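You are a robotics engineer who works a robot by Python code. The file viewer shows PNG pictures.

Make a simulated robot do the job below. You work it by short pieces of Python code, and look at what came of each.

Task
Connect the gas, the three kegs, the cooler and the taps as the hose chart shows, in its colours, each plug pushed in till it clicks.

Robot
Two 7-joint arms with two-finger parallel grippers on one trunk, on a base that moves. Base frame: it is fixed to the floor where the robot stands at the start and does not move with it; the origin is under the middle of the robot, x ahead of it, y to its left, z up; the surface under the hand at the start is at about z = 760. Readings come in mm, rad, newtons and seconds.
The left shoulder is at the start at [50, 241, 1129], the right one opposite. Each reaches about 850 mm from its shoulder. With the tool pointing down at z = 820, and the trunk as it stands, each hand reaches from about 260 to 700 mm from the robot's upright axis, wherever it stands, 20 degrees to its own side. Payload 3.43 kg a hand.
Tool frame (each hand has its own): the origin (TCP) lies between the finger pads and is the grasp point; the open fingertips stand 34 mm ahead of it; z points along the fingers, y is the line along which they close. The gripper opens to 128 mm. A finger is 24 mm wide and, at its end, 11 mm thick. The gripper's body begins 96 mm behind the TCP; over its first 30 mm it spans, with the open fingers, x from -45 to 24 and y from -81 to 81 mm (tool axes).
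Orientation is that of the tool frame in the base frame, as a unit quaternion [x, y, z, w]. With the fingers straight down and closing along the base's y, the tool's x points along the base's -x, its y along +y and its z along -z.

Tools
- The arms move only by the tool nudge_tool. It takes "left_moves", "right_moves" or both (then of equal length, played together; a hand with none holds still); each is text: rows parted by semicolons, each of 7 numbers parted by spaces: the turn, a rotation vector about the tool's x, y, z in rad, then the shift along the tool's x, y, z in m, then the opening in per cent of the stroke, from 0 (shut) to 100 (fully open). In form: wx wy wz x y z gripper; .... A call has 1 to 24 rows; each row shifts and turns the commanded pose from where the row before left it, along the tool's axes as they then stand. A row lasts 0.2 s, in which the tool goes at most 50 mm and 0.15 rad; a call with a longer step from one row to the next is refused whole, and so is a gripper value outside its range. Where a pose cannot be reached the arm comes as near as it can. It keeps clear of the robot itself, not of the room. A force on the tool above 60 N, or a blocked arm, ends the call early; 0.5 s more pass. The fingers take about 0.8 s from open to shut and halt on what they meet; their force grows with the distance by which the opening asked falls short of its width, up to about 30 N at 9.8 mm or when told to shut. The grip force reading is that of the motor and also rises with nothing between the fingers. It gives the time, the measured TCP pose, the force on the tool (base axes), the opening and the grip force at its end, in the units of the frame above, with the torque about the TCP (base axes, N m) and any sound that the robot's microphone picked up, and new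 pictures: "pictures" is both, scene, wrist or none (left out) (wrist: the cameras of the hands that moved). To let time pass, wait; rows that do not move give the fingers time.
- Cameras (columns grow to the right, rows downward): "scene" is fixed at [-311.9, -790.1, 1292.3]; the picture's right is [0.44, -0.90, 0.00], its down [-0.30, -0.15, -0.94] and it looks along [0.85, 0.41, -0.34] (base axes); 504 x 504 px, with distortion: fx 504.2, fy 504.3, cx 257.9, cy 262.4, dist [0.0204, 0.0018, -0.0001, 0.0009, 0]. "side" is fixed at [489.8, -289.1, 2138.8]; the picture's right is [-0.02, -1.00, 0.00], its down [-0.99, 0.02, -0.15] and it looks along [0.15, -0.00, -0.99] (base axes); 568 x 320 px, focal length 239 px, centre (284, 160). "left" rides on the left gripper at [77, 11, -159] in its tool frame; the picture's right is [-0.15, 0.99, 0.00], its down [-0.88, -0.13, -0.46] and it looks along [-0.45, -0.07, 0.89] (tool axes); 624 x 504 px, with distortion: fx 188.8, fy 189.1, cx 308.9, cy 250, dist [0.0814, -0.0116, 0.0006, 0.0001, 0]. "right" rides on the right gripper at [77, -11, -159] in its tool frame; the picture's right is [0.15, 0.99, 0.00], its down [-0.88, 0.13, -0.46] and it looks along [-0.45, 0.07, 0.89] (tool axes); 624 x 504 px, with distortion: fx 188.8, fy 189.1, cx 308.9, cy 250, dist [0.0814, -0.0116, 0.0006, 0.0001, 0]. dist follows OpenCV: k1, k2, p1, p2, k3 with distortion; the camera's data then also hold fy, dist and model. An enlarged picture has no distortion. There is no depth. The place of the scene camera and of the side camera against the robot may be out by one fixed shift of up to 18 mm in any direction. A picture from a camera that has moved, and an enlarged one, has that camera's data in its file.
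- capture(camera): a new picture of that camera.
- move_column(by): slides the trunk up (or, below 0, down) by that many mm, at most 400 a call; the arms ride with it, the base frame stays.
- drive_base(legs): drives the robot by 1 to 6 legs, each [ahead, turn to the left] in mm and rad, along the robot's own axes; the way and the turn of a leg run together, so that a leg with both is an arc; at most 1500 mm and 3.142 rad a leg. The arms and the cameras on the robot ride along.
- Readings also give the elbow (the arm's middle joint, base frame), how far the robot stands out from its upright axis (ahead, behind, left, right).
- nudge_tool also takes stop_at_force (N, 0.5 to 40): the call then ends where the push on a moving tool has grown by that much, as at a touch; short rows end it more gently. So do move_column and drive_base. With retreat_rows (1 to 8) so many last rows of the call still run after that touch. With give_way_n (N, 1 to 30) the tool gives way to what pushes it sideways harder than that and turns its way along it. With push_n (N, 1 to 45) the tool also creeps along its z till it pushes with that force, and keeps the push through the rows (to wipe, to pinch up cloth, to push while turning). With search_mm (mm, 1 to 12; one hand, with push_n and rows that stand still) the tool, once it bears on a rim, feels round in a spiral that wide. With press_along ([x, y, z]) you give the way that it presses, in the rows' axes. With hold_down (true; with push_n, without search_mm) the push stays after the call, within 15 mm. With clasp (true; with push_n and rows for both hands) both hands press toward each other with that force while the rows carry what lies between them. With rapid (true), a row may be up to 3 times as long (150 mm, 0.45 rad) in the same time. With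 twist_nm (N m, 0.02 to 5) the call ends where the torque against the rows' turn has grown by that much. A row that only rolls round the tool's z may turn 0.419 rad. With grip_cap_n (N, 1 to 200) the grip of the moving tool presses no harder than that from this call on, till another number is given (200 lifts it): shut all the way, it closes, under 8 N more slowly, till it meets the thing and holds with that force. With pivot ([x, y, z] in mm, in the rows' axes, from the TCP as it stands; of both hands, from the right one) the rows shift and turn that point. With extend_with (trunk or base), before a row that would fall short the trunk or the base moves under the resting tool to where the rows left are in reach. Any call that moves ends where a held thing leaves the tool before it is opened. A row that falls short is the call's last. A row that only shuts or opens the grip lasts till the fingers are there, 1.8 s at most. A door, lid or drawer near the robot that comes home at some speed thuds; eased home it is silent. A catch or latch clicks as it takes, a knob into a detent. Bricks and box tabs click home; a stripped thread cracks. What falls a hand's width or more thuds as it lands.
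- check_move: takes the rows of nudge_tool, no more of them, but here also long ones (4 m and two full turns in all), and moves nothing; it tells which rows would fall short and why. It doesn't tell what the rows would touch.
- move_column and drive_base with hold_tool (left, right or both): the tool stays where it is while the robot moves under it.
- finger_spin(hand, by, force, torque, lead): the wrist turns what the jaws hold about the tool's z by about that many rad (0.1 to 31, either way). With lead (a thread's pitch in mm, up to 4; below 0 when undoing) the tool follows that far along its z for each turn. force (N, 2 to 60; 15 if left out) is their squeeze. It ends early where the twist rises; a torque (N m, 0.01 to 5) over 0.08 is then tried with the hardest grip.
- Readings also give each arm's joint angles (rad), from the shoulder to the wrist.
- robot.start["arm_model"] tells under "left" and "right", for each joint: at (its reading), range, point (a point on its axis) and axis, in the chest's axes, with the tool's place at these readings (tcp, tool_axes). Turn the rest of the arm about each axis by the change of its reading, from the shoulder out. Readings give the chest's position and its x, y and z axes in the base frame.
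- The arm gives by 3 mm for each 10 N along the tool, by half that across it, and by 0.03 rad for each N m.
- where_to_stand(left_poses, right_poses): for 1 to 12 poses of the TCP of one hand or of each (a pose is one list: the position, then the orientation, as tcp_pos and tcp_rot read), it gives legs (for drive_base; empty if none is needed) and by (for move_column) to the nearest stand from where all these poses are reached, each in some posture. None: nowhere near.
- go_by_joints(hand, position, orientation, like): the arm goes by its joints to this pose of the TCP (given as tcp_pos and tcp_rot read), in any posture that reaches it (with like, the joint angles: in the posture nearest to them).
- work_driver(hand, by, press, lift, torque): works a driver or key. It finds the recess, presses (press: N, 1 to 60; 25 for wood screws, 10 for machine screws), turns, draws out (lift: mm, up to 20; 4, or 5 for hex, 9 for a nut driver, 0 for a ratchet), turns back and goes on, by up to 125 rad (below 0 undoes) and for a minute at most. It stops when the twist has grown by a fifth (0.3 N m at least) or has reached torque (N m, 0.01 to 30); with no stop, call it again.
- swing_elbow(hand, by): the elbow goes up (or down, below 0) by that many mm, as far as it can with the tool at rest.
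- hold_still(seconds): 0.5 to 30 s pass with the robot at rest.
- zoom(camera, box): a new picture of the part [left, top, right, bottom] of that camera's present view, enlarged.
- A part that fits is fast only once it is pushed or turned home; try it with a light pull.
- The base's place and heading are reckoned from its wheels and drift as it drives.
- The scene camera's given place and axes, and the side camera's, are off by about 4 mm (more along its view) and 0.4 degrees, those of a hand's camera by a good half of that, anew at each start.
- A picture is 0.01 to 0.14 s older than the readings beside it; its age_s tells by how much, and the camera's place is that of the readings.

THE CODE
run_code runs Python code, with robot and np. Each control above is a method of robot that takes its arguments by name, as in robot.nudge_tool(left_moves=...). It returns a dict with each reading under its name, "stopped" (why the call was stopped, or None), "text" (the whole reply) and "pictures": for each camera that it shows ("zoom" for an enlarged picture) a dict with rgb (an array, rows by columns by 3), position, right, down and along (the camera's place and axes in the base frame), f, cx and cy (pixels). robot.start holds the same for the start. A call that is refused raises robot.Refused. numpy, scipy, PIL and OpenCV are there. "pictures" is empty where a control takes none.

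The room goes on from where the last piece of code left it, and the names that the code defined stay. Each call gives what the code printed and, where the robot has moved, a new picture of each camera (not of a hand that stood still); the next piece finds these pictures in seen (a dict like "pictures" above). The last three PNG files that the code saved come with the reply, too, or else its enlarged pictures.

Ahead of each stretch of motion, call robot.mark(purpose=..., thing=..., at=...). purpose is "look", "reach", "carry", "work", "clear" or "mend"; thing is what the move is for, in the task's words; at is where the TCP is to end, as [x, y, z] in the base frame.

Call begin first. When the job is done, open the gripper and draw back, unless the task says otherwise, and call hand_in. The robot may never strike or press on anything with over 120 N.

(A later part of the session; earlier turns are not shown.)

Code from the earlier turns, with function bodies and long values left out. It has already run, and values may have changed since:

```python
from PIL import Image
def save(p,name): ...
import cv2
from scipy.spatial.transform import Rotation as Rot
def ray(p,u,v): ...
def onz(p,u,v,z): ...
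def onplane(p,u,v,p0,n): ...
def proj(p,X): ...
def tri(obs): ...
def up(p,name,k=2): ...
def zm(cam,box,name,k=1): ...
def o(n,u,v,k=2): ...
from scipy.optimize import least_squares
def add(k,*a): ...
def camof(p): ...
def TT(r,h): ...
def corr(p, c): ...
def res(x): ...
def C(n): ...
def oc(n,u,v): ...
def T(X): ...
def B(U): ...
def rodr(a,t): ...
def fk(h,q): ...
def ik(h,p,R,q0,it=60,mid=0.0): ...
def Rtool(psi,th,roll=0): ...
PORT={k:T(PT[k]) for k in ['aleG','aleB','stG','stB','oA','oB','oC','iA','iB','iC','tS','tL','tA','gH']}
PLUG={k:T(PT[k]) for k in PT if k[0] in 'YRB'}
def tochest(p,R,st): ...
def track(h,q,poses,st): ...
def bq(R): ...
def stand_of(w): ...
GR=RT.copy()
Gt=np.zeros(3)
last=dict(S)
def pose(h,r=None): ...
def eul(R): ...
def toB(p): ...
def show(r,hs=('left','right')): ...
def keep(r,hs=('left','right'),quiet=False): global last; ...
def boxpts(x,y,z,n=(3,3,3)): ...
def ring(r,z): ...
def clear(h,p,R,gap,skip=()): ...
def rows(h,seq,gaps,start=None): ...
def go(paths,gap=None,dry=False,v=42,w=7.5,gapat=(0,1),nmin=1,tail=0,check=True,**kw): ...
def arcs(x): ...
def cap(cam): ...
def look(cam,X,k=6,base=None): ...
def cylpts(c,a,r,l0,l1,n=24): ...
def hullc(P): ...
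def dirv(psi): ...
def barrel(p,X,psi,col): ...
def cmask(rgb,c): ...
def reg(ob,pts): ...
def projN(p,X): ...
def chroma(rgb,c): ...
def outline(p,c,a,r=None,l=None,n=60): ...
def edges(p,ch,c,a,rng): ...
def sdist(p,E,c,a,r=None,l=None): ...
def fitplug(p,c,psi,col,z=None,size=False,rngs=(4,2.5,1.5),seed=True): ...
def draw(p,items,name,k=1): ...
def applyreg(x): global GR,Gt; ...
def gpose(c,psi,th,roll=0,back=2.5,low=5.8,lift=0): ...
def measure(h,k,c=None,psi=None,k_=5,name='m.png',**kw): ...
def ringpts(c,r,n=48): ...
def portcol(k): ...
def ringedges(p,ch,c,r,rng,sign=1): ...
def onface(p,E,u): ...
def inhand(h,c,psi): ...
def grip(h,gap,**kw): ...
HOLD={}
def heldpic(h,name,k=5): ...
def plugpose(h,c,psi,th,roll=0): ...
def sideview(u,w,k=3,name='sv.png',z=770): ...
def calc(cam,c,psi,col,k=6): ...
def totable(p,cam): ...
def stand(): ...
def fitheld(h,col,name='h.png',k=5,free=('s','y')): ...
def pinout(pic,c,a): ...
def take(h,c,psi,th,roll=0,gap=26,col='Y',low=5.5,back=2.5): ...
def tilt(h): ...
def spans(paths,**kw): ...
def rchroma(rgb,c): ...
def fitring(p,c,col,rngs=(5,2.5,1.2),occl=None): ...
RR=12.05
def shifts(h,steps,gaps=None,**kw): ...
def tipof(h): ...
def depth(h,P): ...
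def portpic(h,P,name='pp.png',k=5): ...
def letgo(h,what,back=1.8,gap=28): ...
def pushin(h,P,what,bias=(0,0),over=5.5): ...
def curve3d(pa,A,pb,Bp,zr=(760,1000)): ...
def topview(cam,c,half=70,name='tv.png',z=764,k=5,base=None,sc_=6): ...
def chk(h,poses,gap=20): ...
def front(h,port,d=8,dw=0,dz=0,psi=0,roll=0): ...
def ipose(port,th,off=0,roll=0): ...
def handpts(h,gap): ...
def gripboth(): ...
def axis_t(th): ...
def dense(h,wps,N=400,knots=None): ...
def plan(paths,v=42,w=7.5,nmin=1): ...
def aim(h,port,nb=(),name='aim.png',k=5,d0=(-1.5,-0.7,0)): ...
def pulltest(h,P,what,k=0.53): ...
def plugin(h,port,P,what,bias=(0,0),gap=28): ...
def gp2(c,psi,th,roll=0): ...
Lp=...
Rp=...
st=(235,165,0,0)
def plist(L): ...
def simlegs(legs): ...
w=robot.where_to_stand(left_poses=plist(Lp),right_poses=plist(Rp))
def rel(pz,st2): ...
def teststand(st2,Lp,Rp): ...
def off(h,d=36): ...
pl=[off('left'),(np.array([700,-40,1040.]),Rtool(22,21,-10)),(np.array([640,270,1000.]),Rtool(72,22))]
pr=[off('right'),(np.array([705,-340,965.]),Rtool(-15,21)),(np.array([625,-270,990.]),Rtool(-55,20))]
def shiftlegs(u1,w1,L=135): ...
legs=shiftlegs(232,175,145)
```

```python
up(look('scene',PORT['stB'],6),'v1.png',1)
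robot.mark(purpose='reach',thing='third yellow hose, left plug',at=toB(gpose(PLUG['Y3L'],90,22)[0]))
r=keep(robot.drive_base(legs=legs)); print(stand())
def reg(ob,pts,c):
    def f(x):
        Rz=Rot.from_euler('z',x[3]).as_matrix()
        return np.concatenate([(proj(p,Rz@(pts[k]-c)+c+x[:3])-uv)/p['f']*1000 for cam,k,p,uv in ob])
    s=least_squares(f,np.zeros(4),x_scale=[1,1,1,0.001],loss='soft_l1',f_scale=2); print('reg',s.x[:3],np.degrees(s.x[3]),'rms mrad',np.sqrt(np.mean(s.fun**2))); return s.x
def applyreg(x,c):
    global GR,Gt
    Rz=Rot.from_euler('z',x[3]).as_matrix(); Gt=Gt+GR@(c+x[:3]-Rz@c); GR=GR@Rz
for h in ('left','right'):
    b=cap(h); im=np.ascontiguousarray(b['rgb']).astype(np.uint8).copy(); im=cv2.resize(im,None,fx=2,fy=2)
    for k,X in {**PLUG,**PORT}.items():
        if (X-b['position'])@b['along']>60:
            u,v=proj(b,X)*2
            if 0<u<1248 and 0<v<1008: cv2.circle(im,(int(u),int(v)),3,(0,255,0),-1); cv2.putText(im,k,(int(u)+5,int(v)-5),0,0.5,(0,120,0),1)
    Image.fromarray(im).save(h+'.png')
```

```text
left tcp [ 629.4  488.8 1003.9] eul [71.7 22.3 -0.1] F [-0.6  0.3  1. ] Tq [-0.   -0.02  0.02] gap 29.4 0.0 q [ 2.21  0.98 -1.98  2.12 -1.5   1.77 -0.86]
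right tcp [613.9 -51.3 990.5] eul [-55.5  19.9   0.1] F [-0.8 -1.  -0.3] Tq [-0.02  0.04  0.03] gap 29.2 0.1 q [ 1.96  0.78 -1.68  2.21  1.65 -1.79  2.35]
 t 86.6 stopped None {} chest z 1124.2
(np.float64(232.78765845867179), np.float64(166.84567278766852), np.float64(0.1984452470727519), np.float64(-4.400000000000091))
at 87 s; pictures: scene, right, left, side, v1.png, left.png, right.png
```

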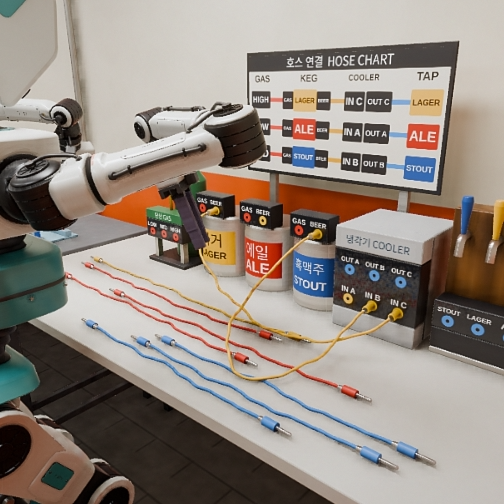

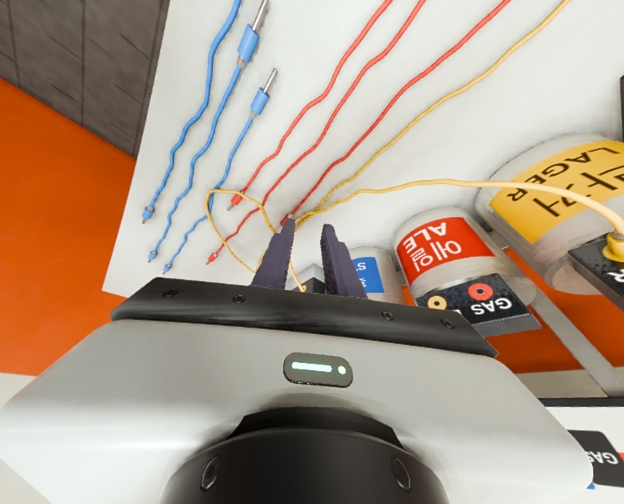

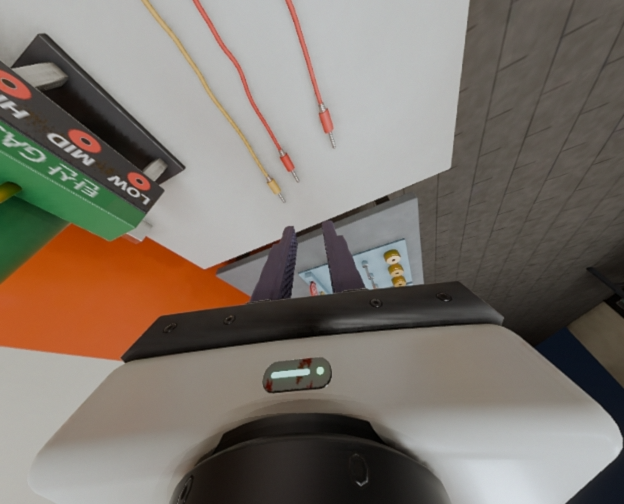

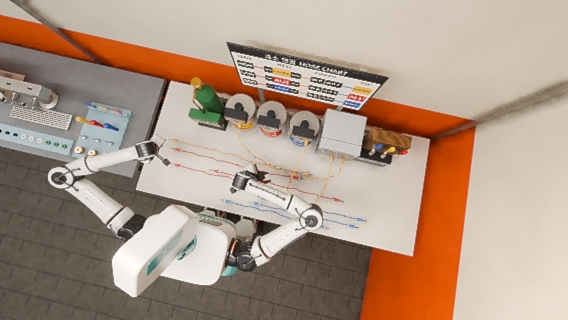

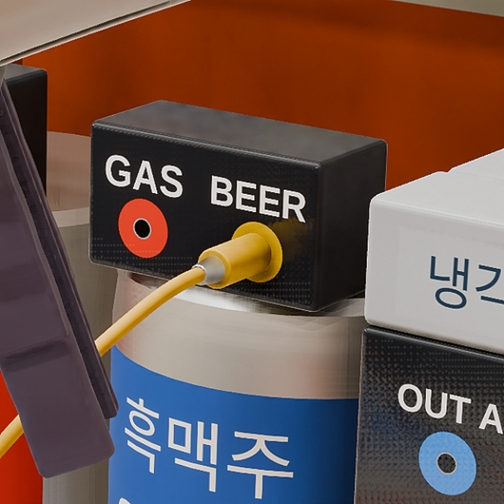

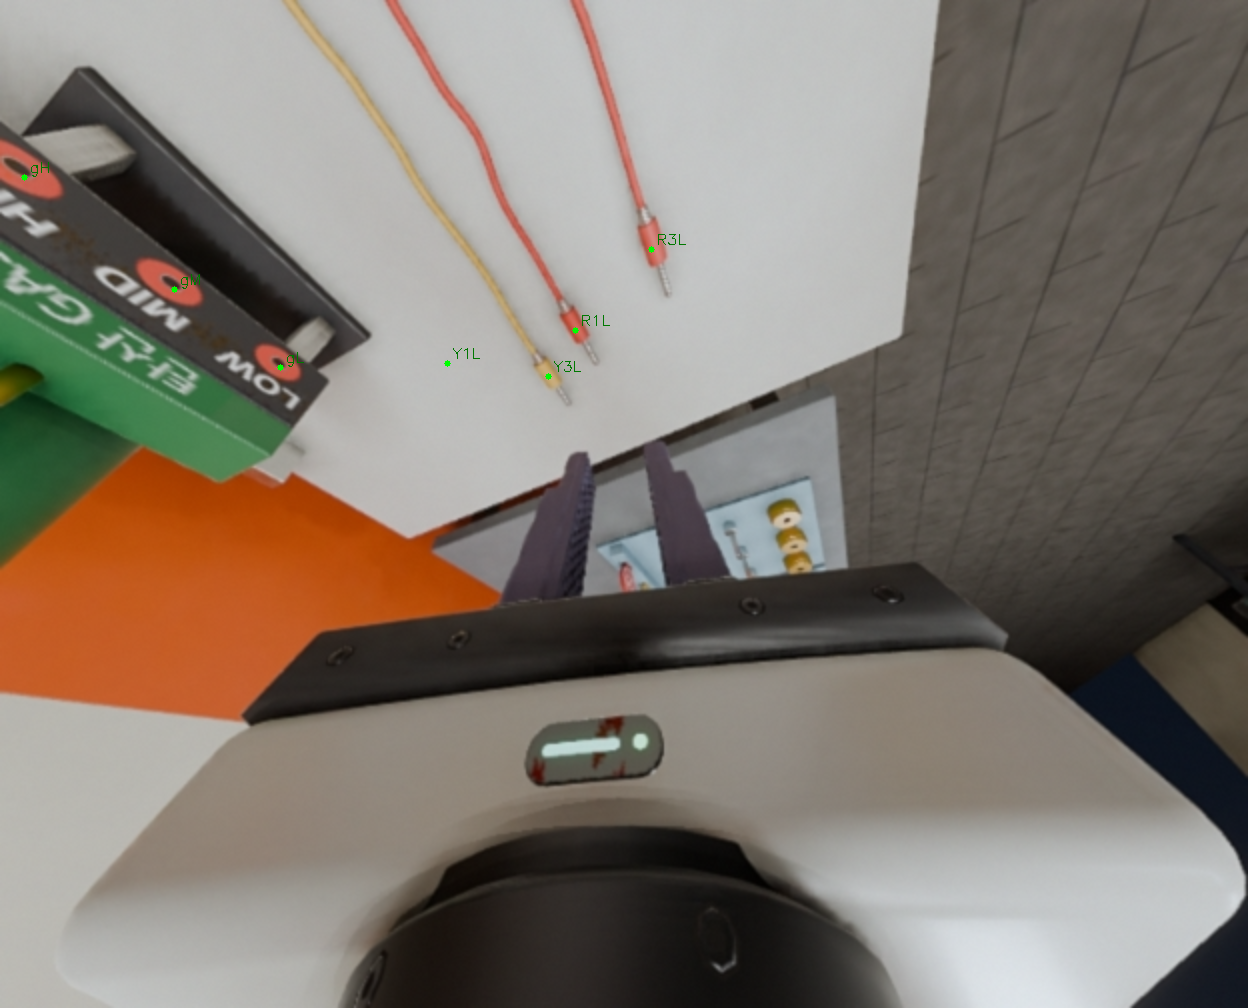

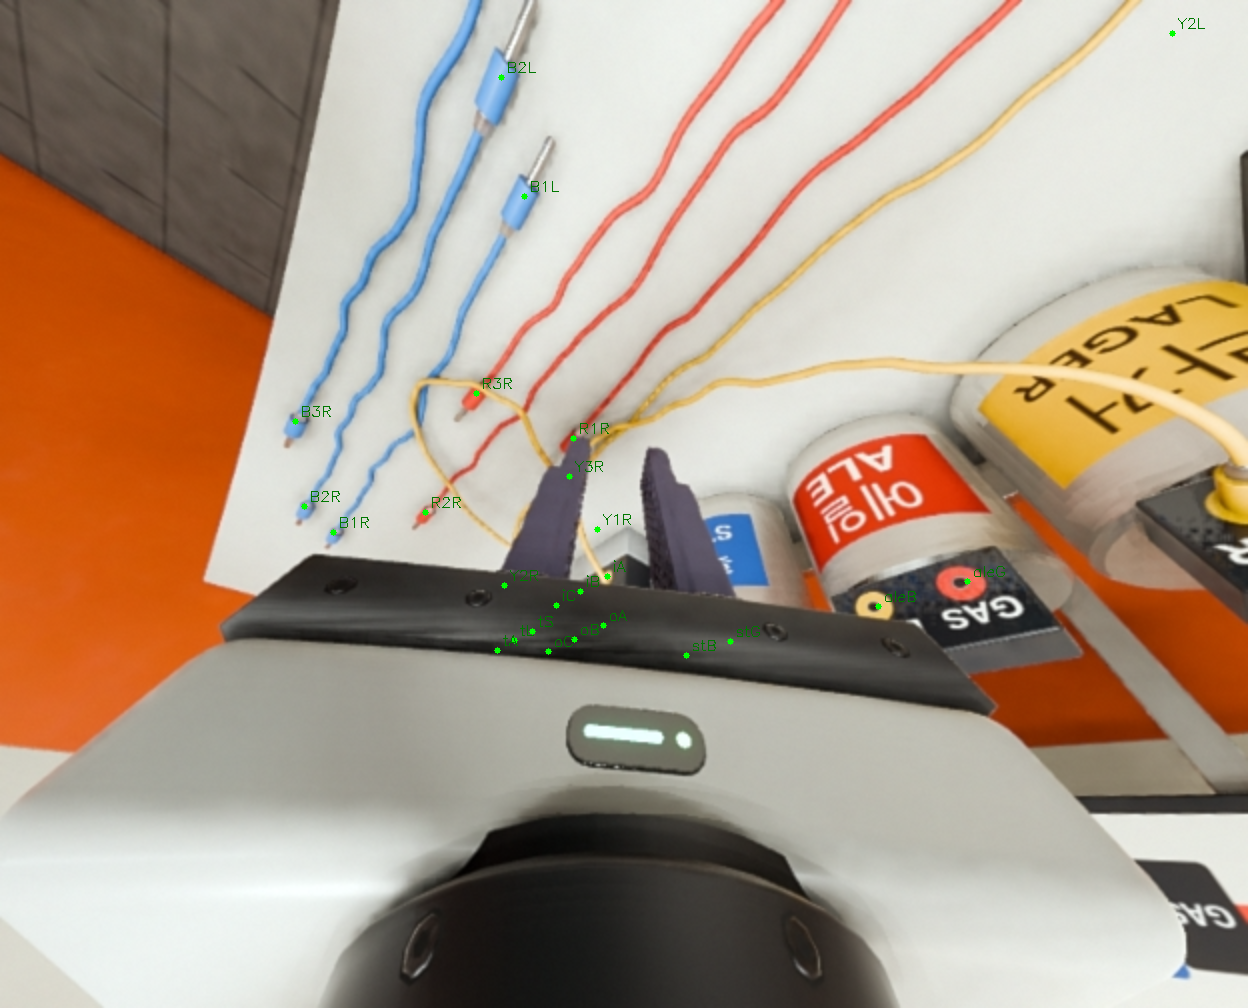

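```python
def register(lists,g=(0,0,0)):
    ob=[]; g=np.array(g,float)
    for cam,ks in lists.items():
        b=cap(cam)
        for k in ks:
            try:
                if k in PORT:
                    p=look(cam,PORT[k]+g,6,b); cc,rr,E,e=fitring(p,PORT[k]+g,portcol(k),rngs=(9,5,2.5,1.2)); uv=proj(p,cc); good=abs(rr-RR)<0.6 and e<0.1; print(cam,k,(cc-PORT[k]).round(1),round(rr,2),round(e,3))
                else:
                    p=look(cam,PLUG[k]+g,6,b); x,E,e=fitplug(p,PLUG[k]+g,90,k[0]); uv=proj(p,[x[0],x[1],767.5]); good=e<0.8 and len(E)>35; print(cam,k,(x[:2]-PLUG[k][:2]).round(1),round(e,2))
                if good: ob.append((cam,k,p,uv))
            except Exception as ex: print(k,'failed',ex)
    c=np.array([*stand()[:2],0.]); x=reg(ob,{**PLUG,**PORT},c); return x,c
x,c=register({'left':['Y3L','R1L','R3L','gL','gM'],'right':['B1L','B2L','B3R','R2R','aleG','aleB']},(0,-4,0))
applyreg(x,c); print(stand())
for k in ['Y3L','R1L','R3L','R2L','R2R','B1R','B2R','B3R','B1L','B2L','B3L']:
    for cam in ('side','scene'):
        try:
            p=look(cam,PLUG[k],6); xx,E,e=fitplug(p,PLUG[k],90,k[0]); print(k,cam,(xx[:2]-PLUG[k][:2]).round(1),round(xx[2],1),len(E),round(e,2))
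        except Exception: print(k,cam,'hidden')
Image.new('RGB',(8,8)).save('x.png')
```

```text
left Y3L [-2. -4.] 0.44
left R1L [-1.7 -4.9] 0.08
left R3L [-2.6 -3.5] 0.19
left gL [ 0.  -2.2 -2.4] 12.3 0.067
left gM [ 0.  -2.8 -2.3] 12.25 0.037
right B1L [-0.2 -5.9] 0.12
right B2L [-0.3 -6.2] 0.22
right B3R [ 1.9 -6.3] 0.17
right R2R [ 2.7 -5.5] 0.08
right aleG [ 0.  -3.5 -0.6] 12.14 0.005
right aleB [ 0.  -3.5 -0.4] 12.19 0.029
reg [-1.076 -6.739 -0.035] 0.3317279655173745 rms mrad 2.295592296096344
(np.float64(233.9026904563395), np.float64(173.578622862401), np.float64(-0.133282718444624), np.float64(-4.365425127868775))
Y3L side [ 0.5 -1. ] 89.1 56 0.44
Y3L scene [ 0.1 -2.6] 88.0 55 0.32
R1L side [ 0.7 -2.1] 90.1 59 0.22
R1L scene [ 0.4 -3.6] 89.2 55 0.23
R3L side [-0.3 -0.5] 88.6 60 0.3
R3L scene [-0.1 -2.8] 85.2 50 0.39
R2L side [-0.4  0.2] 90.0 60 0.31
R2L scene [-0.4 -0.9] 88.9 52 0.17
R2R side [ 0.2 -0.1] 89.9 60 0.22
R2R scene [0.2 0.1] 89.3 58 0.26
B1R side [-0.2  0.3] 91.1 60 0.2
B1R scene [0.1 0.6] 91.1 58 0.15
B2R side [-0.1 -0. ] 90.2 60 0.21
B2R scene [0.3 0.2] 90.2 58 0.21
B3R side [ -0.4 -10.1] 89.4 35 0.23
B3R scene [0.5 0.2] 88.2 55 0.18
B1L side [-0.6  0.2] 91.6 34 0.08
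B1L scene [ 0.1 -0.1] 89.7 53 0.31
B2L side [-0.3  0.3] 90.5 60 0.22
B2L scene [ 0.2 -0.2] 89.5 54 0.43
B3L side [-0.3  0.3] 88.4 60 0.18
B3L scene [ 0.2 -0.4] 87.7 52 0.3
at 87 s; pictures: x.png
```

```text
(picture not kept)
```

```python
def fitheld(h,col,name='h.png',k=5):
    p,R=pose(h); ic,ia=HOLD[h]; pic=look(h,p+R@(ic+12*ia),k); ch=chroma(pic['rgb'],col); x=np.zeros(1)
    mk=lambda x:p+R@(ic+x[0]*ia); a=R@ia
    for rng in (4,2,1.2):
        E=edges(pic,ch,mk(x),a,rng)
        ax=projN(pic,[mk(x),mk(x)+a]); d=(ax[1]-ax[0]); d/=np.linalg.norm(d); s_=pic['f']/((mk(x)-pic['position'])@pic['along'])
        rel_=E-ax[0]; al=rel_@d/s_; la=rel_@[-d[1],d[0]]/s_
        E=E[(al>0)&(np.abs(la)<4.8)]
        s=least_squares(lambda x:sdist(pic,E,mk(x),a),x,loss='cauchy',f_scale=0.7); x=s.x
    HOLD[h]=(ic+x[0]*ia,ia); c=p+R@HOLD[h][0]
    print(h,'in hand',HOLD[h][0].round(2),'shift',x.round(2),len(E),'finger to face',round(14-(np.array([-12,0,34])-HOLD[h][0])@ia,1))
    draw(pic,[(outline(pic,c,a)[2],(0,255,0),True),(E,(255,0,0),False),(pinout(pic,c,a),(255,0,255),True)],name,1); return pic
def pinout(pic,c,a): return cv2.convexHull(projN(pic,np.vstack([cylpts(c,a,3.15,14,41.8),cylpts(c,a,1.6,43,43.6)])).astype(np.float32))[:,0]
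def above(c,psi,th,roll=0,lift=22): g=gpose(c,psi,th,roll); return (g[0]+[0,0,lift],g[1])
c=np.array([718.5,533.8,767.5]); pre=above(c,89,22)
robot.mark(purpose='reach',thing='third yellow hose, left plug',at=toB(gpose(c,89,22)[0]))
r=go({'left':[(pre[0]+[-12,-4,50],Rtool(86,22)),pre]},gap={'left':28},check=False)
cc,ps=measure('left','Y3L',c,89,name='m1.png')
if np.linalg.norm(cc-c)<5: take('left',cc,ps,22)
```

```text
left 7 rows; least clearance 54.7 ('body', 'manifold', 6) lowest fingertip 783.5
left tcp [718.9 520.5 818.6] eul [89.2 22.4  0.1] F [ 0.2  0.1 -0.1] Tq [ 0.01 -0.01  0.  ] gap 29.4 0.0 q [ 1.76  0.77 -2.12  1.65 -1.73  1.44 -0.69]
 t 88.6 stopped None {"left joints allow a turn about the tool's z of": [2.269, -3.665]} chest z 1126.9
Y3L left [718.3 534.4 767.5] psi 89.4 vs [-0.2  0.6  0. ] 54 0.5
left 5 rows; least clearance 53.9 ('body', 'manifold', 0) lowest fingertip 761.8
left tcp [718.4 519.7 797.4] eul [89.2 21.7  0.1] F [ 0.2  0.1 -0.7] Tq [ 0.02  0.03 -0.02] gap 26.2 0.0 q [ 1.71  0.76 -2.13  1.63 -1.75  1.4  -0.68]
 t 89.7 stopped None {"left joints allow a turn about the tool's z of": [2.269, -3.665]} chest z 1126.9
miss [ 0.2 -0.  -0.4]
left tcp [718.4 519.7 797.4] eul [89.1 21.7  0.1] F [ 0.  -0.1  0.2] Tq [-0.    0.01 -0.02] gap 14.3 30.5 q [ 1.71  0.76 -2.13  1.63 -1.75  1.4  -0.68]
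 t 90.5 stopped None {'left_mean force': [-0.01, -0.33, 0.02], 'right_mean force': [-0.16, -0.31, -0.12], "left joints allow a turn about the tool's z of": [2.269, -3.665]} chest z 1126.9
left in hand [-2.91  0.   33.89] shift [0.64] 8 finger to face 5.5
at 91 s; pictures: scene, left, side, m1.png, h.png
```

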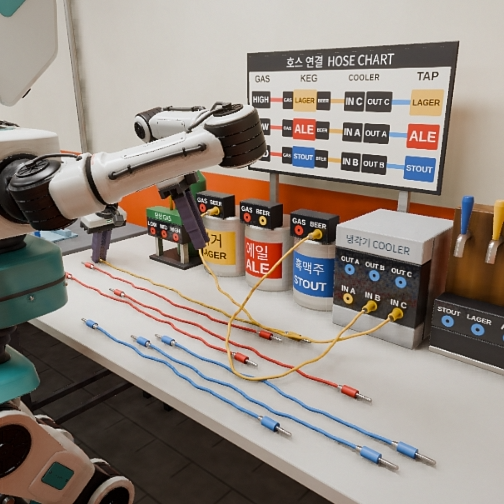

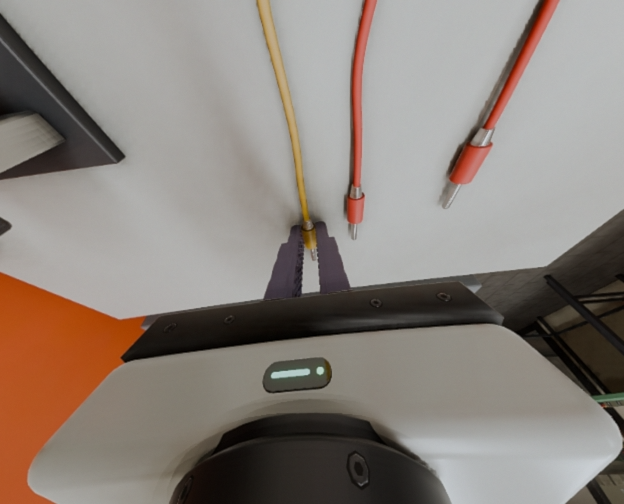

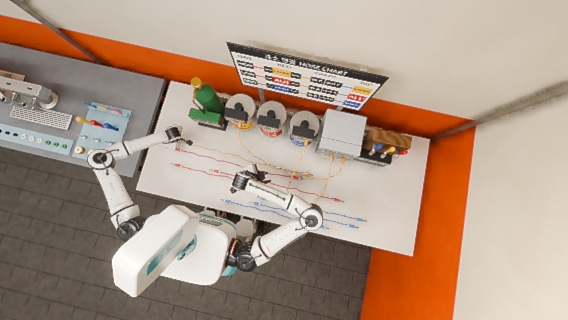

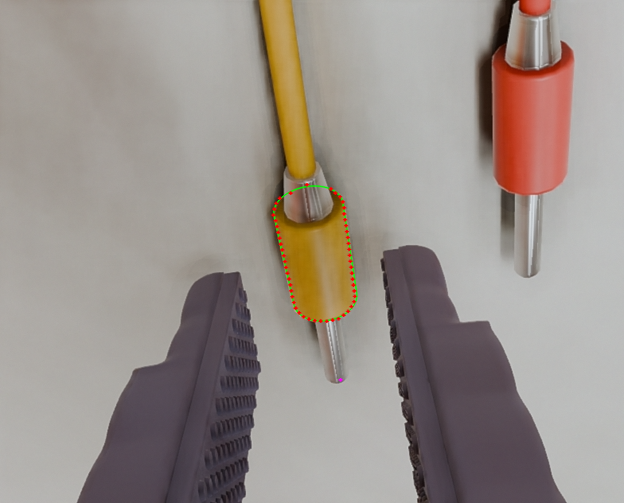

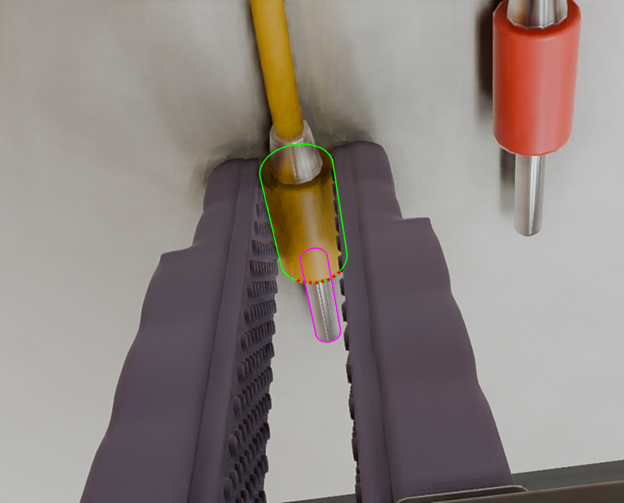

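```python
path=[plugpose('left',[718,590,800],90,24),plugpose('left',[716,720,885],90,35),plugpose('left',[712,805,1000],90,48)]
robot.mark(purpose='carry',thing='third yellow hose, left plug',at=toB(path[-1][0]))
r=go({'left':path},v=28)
sv=sideview(680,120,2.6)
topview('right',np.array([700,90,767.]),90,k=2.5,sc_=4)
```

```text
left 14 rows; least clearance 56.4 ('body', 'manifold', 0) lowest fingertip 767.7
check: every row is in reach
left tcp [ 712.1  778.1 1023. ] eul [90.  47.8 -0.2] F [ 0.1 -0.5  0.4] Tq [-0.04 -0.01  0.02] gap 14.3 29.8 q [ 2.16  1.1  -2.21  1.52 -2.1   1.75 -1.28]
 t 93.7 stopped None {"left joints allow a turn about the tool's z of": [1.745, -4.363]} chest z 1125.5
at 94 s; pictures: scene, left, side, sv.png, tv.png
```

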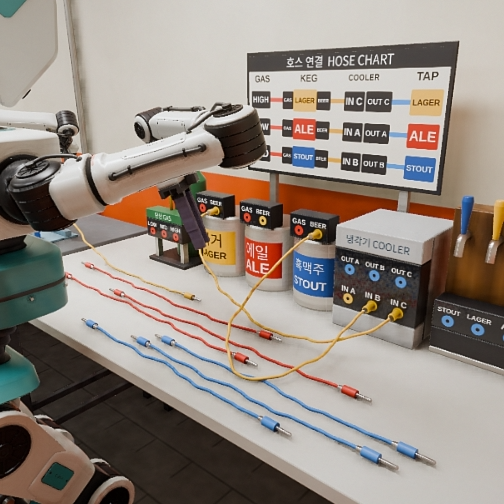

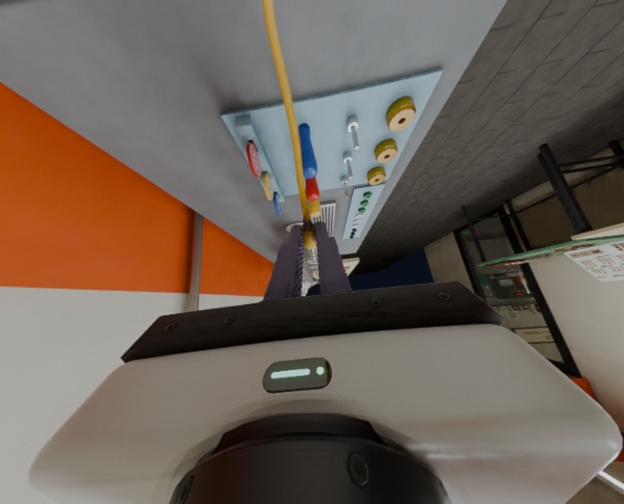

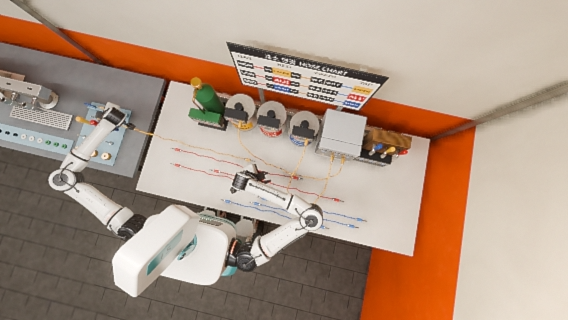

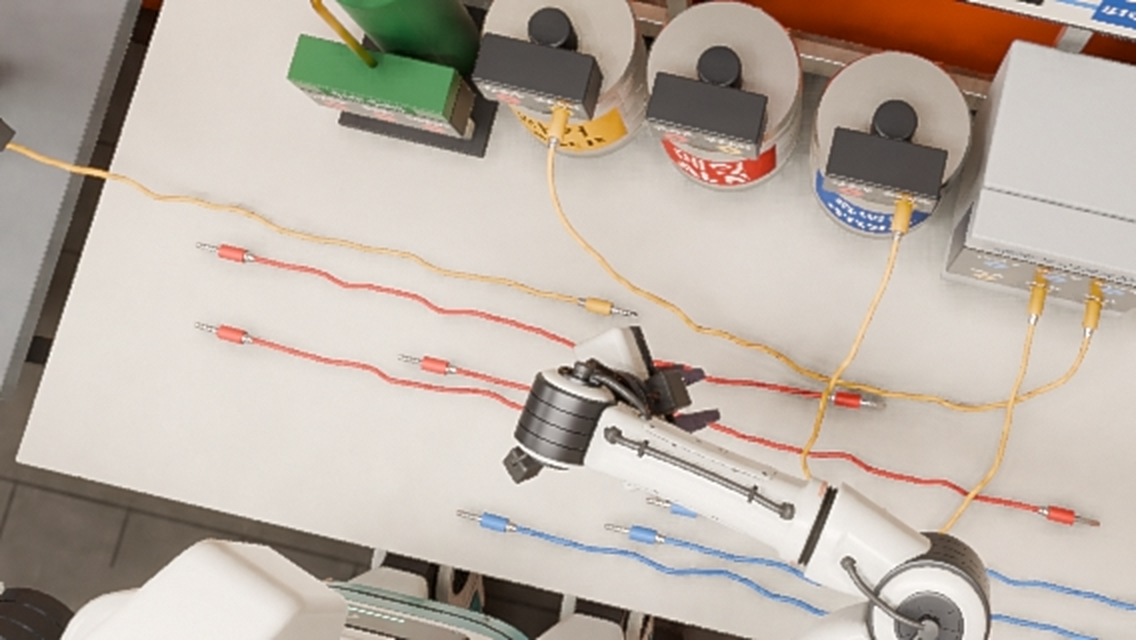

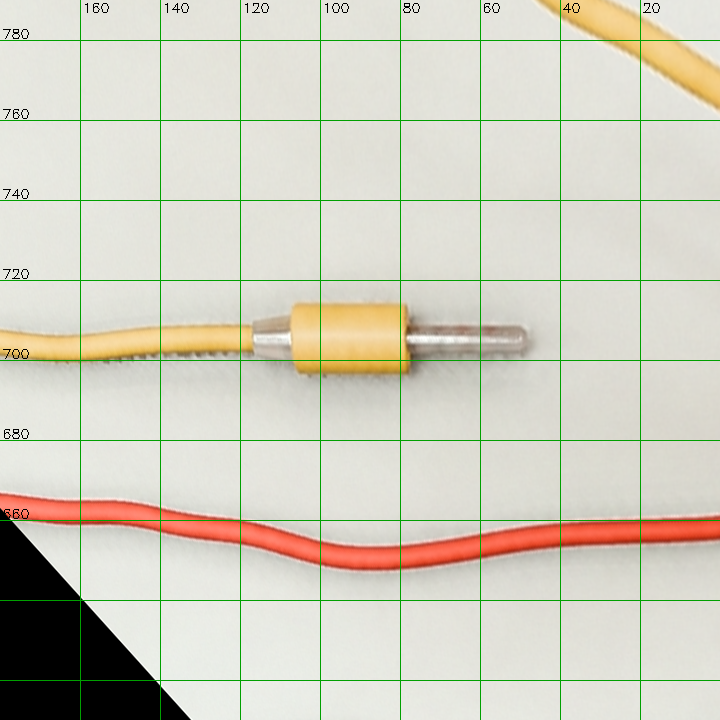

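```python
c,ps0=measure('right','Y3R',[705,92,767.5],-90,k_=6,name='m0.png')
pre=above(c,-85,21,2)
robot.mark(purpose='reach',thing='third yellow hose, right plug',at=toB(gpose(c,-85,21,2)[0]))
r=go({'right':[(np.array([650,80,900.]),Rtool(-76,21,1)),(pre[0]+[-18,0,12],Rtool(-84,21,2)),pre]},gap={'right':28},v=36)
cc,ps=measure('right','Y3R',c,ps0,name='m1.png')
if np.linalg.norm(cc-c)<5 and not r['stopped']: take('right',cc,-86,21,1.5,low=5.0)
```

```text
Y3R right [703.5  91.8 767.5] psi -90.2 vs [-1.5 -0.2  0. ] 60 0.38
right 9 rows; least clearance 101.2 ('body', 'laBlk', 8) lowest fingertip 782.9
check: every row is in reach
right tcp [703.8 105.6 819.7] eul [-84.9  20.8   2.2] F [ 0.4 -0.3 -0.5] Tq [-0.03  0.01 -0.01] gap 28.4 0.1 q [ 1.58  0.12 -1.86  1.43  1.46 -1.62  2.82]
 t 96.3 stopped None {"right joints allow a turn about the tool's z of": [0.175, -5.76]} chest z 1125.4
Y3R right [704.9  92.8 767.5] psi -89.4 vs [1.4 1.  0. ] 56 0.59
right 5 rows; least clearance 98.6 ('body', 'laBlk', 0) lowest fingertip 761.8
right tcp [701.9 107.1 798.5] eul [-85.9  21.3   1.6] F [ 0.2 -0.9  0.2] Tq [-0.01 -0.   -0.02] gap 26.2 0.1 q [ 1.55  0.09 -1.9   1.39  1.46 -1.59  2.82]
 t 97.8 stopped None {"right joints allow a turn about the tool's z of": [0.175, -5.76]} chest z 1127.4
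miss [-1.2  0.   0.2]
right tcp [701.9 107.1 798.4] eul [-85.9  21.3   1.6] F [ 0.9 -0.6 -0.3] Tq [-0.01  0.02 -0.02] gap 14.5 30.0 q [ 1.55  0.09 -1.9   1.39  1.46 -1.59  2.82]
 t 98.6 stopped None {'left_mean force': [0.0, -0.43, -0.46], 'right_mean force': [0.29, -0.25, -0.16], "right joints allow a turn about the tool's z of": [0.175, -5.76]} chest z 1127.4
right in hand [-1.25  0.   33.54] shift [-1.16] 8 finger to face 3.8
at 99 s; pictures: scene, right, side, m0.png, m1.png, h.png
```

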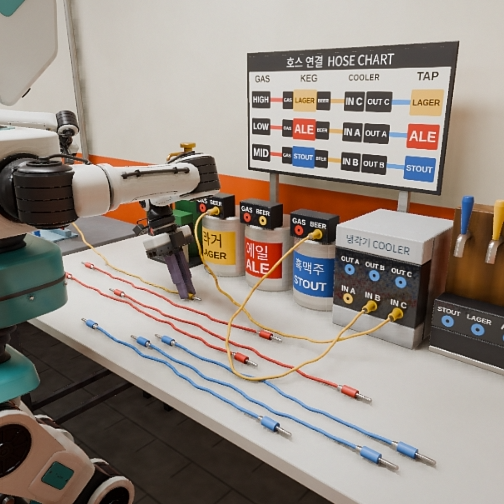

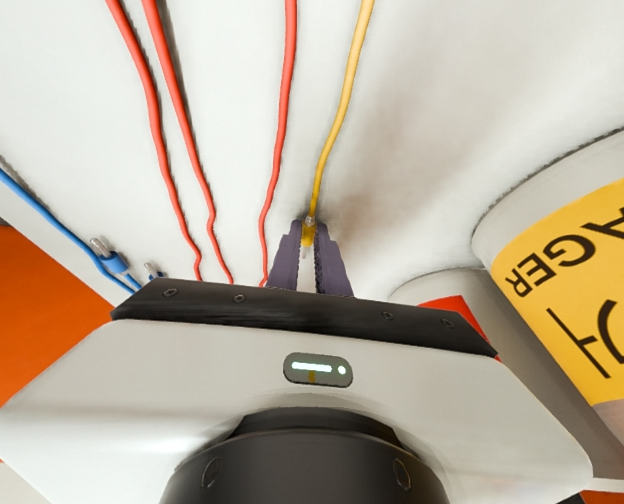

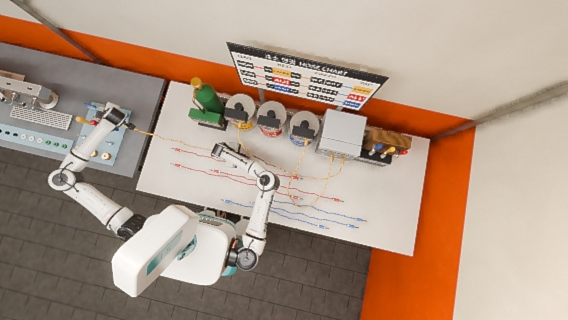

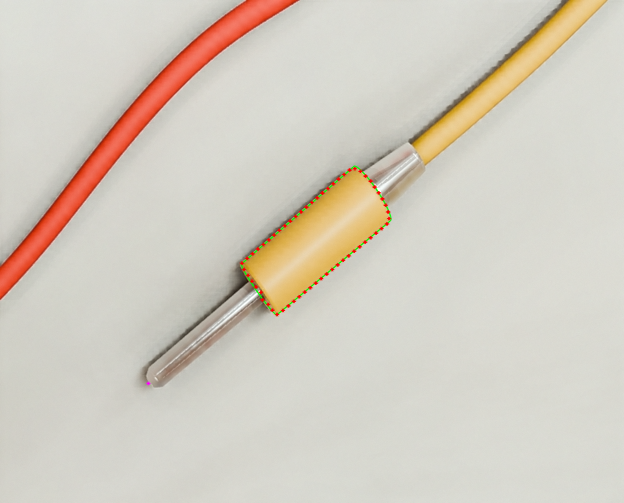

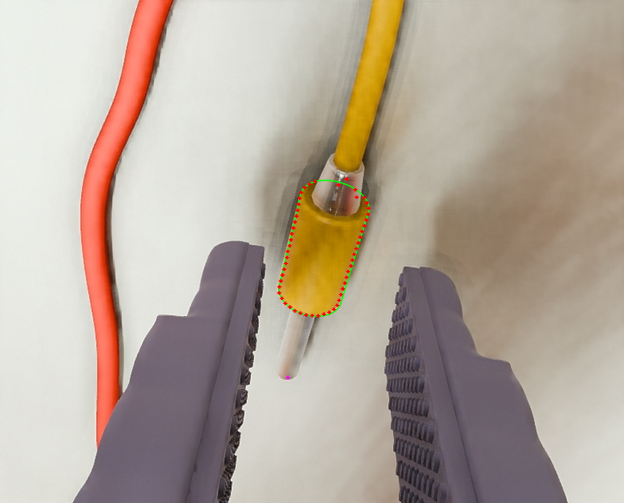

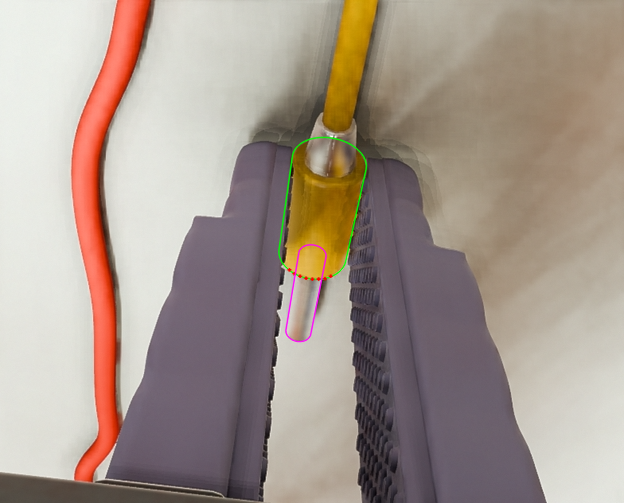

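```python
pl=[plugpose('left',[700,770,1005],90,44),plugpose('left',[670,660,1030],86,34),plugpose('left',[640,420,1070],65,22,-6),plugpose('left',[665,170,1075],28,22,-18),plugpose('left',[735,20,1020],5,22,-26),front('left','aleB',28,4,8,0,-28),front('left','aleB',roll=-28)]
pr=[plugpose('right',[682,90,800],-84,21,1),plugpose('right',[640,50,910],-76,21),plugpose('right',[625,-110,1010],-52,21),plugpose('right',[650,-280,1000],-20,21),plugpose('right',[705,-310,920],-3,21,3),front('right','iA',28,0,14,0,4),front('right','iA',roll=4)]
spans({'left':pl,'right':pr},v=42)
robot.mark(purpose='carry',thing='third yellow hose, to Ale BEER and cooler IN A',at=toB(pl[-1][0]))
def safe_go(paths,**kw):
    r=go(paths,dry=True,**kw)
    if not r['text'].startswith('every'): return None
    return go(paths,check=False,**kw)
P=plan({'left':pl,'right':pr},v=42); print(len(P['left']))
for h,w_ in (('left',pl),('right',pr)): print(h,chk(h,w_+[(w_[-1][0]+[44,0,0],w_[-1][1])])[:200])
r=go({'left':pl,'right':pr},v=42,dry=True)
```

```text
span [730. 698. 669. 643. 617. 596. 580. 566. 554. 541. 529. 519. 510. 500. 487. 467. 439. 410. 384. 359. 336. 319. 312. 311.]
24
left left hand would fall short: row 5, 6, 7, 8 (row 5: the arm would meet the other arm; short by 164.0 mm and 0.419 rad; the last pose is in reach with the trunk moved by -50.0 mm; with extend_with the r
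right every row is in reach
left 24 rows; least clearance 43.5 ('finger', 'aleBlk', 23) lowest fingertip 944.9
right 24 rows; least clearance 41.8 ('finger', 'cooler', 23) lowest fingertip 776.8
check: every row is in reach
at 99 s; pictures: scene, side
```

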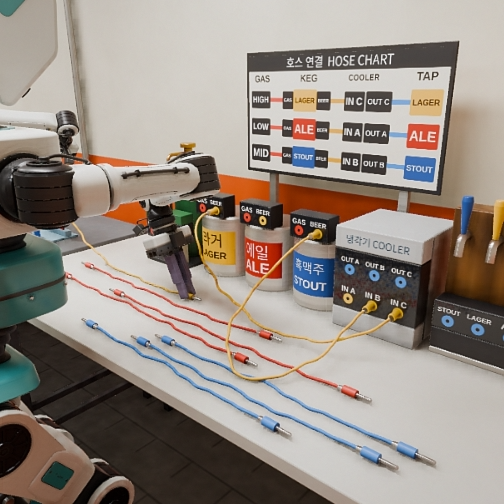

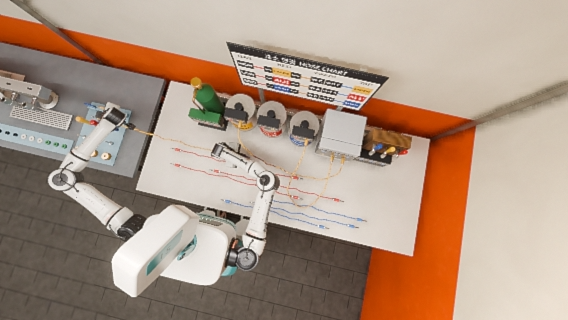

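```python
pl[-1]=front('left','aleB',11,roll=-28); pr[-1]=front('right','iA',10,roll=4)
r=go({'left':pl,'right':pr},v=43,check=False)
PLa=aim('left','aleB',['aleG'],'al.png'); PRa=aim('right','iA',['oA'],'ar.png')
sv=sideview(680,-100,2.6)
```

```text
left 23 rows; least clearance 46.5 ('finger', 'aleBlk', 22) lowest fingertip 944.9
right 23 rows; least clearance 43.8 ('finger', 'cooler', 22) lowest fingertip 777.5
left tcp [790.7 -13.5 981.2] eul [  0.3  21.9 -28. ] F [ 0.5 -0.4 -0.6] Tq [ 0.01 -0.02 -0.02] gap 14.3 29.8 q [ 1.79 -0.09 -1.73  1.16 -1.56  0.93 -1.72]
right tcp [ 753.  -308.7  861.5] eul [-0.4 20.9  3.8] F [ 0.4  0.2 -1.2] Tq [-0.   -0.03  0.04] gap 14.1 29.9 q [ 1.75  1.32 -1.94  1.54  1.6  -1.01  0.23]
 t 103.8 stopped None {"left joints allow a turn about the tool's z of": [1.222, -4.712], "right joints allow a turn about the tool's z of": [2.793, -3.142]} chest z 1129.2
  aleB by size [-2.18 -0.23  1.61] 42 0.027
  aleG by size [-0.24 -1.25  0.61] 50 0.008
left aleB offset [ 0.14 -1.27  0.32] [ 0.011  0.001 -0.   ] | tip-port [-12.01   0.2   -4.77] axis [ 1.     0.004 -0.002]
  iA by size [-0.93  0.79  0.28] 40 0.032
oA not seen
right iA offset [-1.03  0.77  0.36] [-0.  0. -0.] | tip-port [-10.37   1.03  -3.61] axis [ 1.    -0.008 -0.002]
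at 104 s; pictures: scene, right, left, side, al.png, ar.png, sv.png
```

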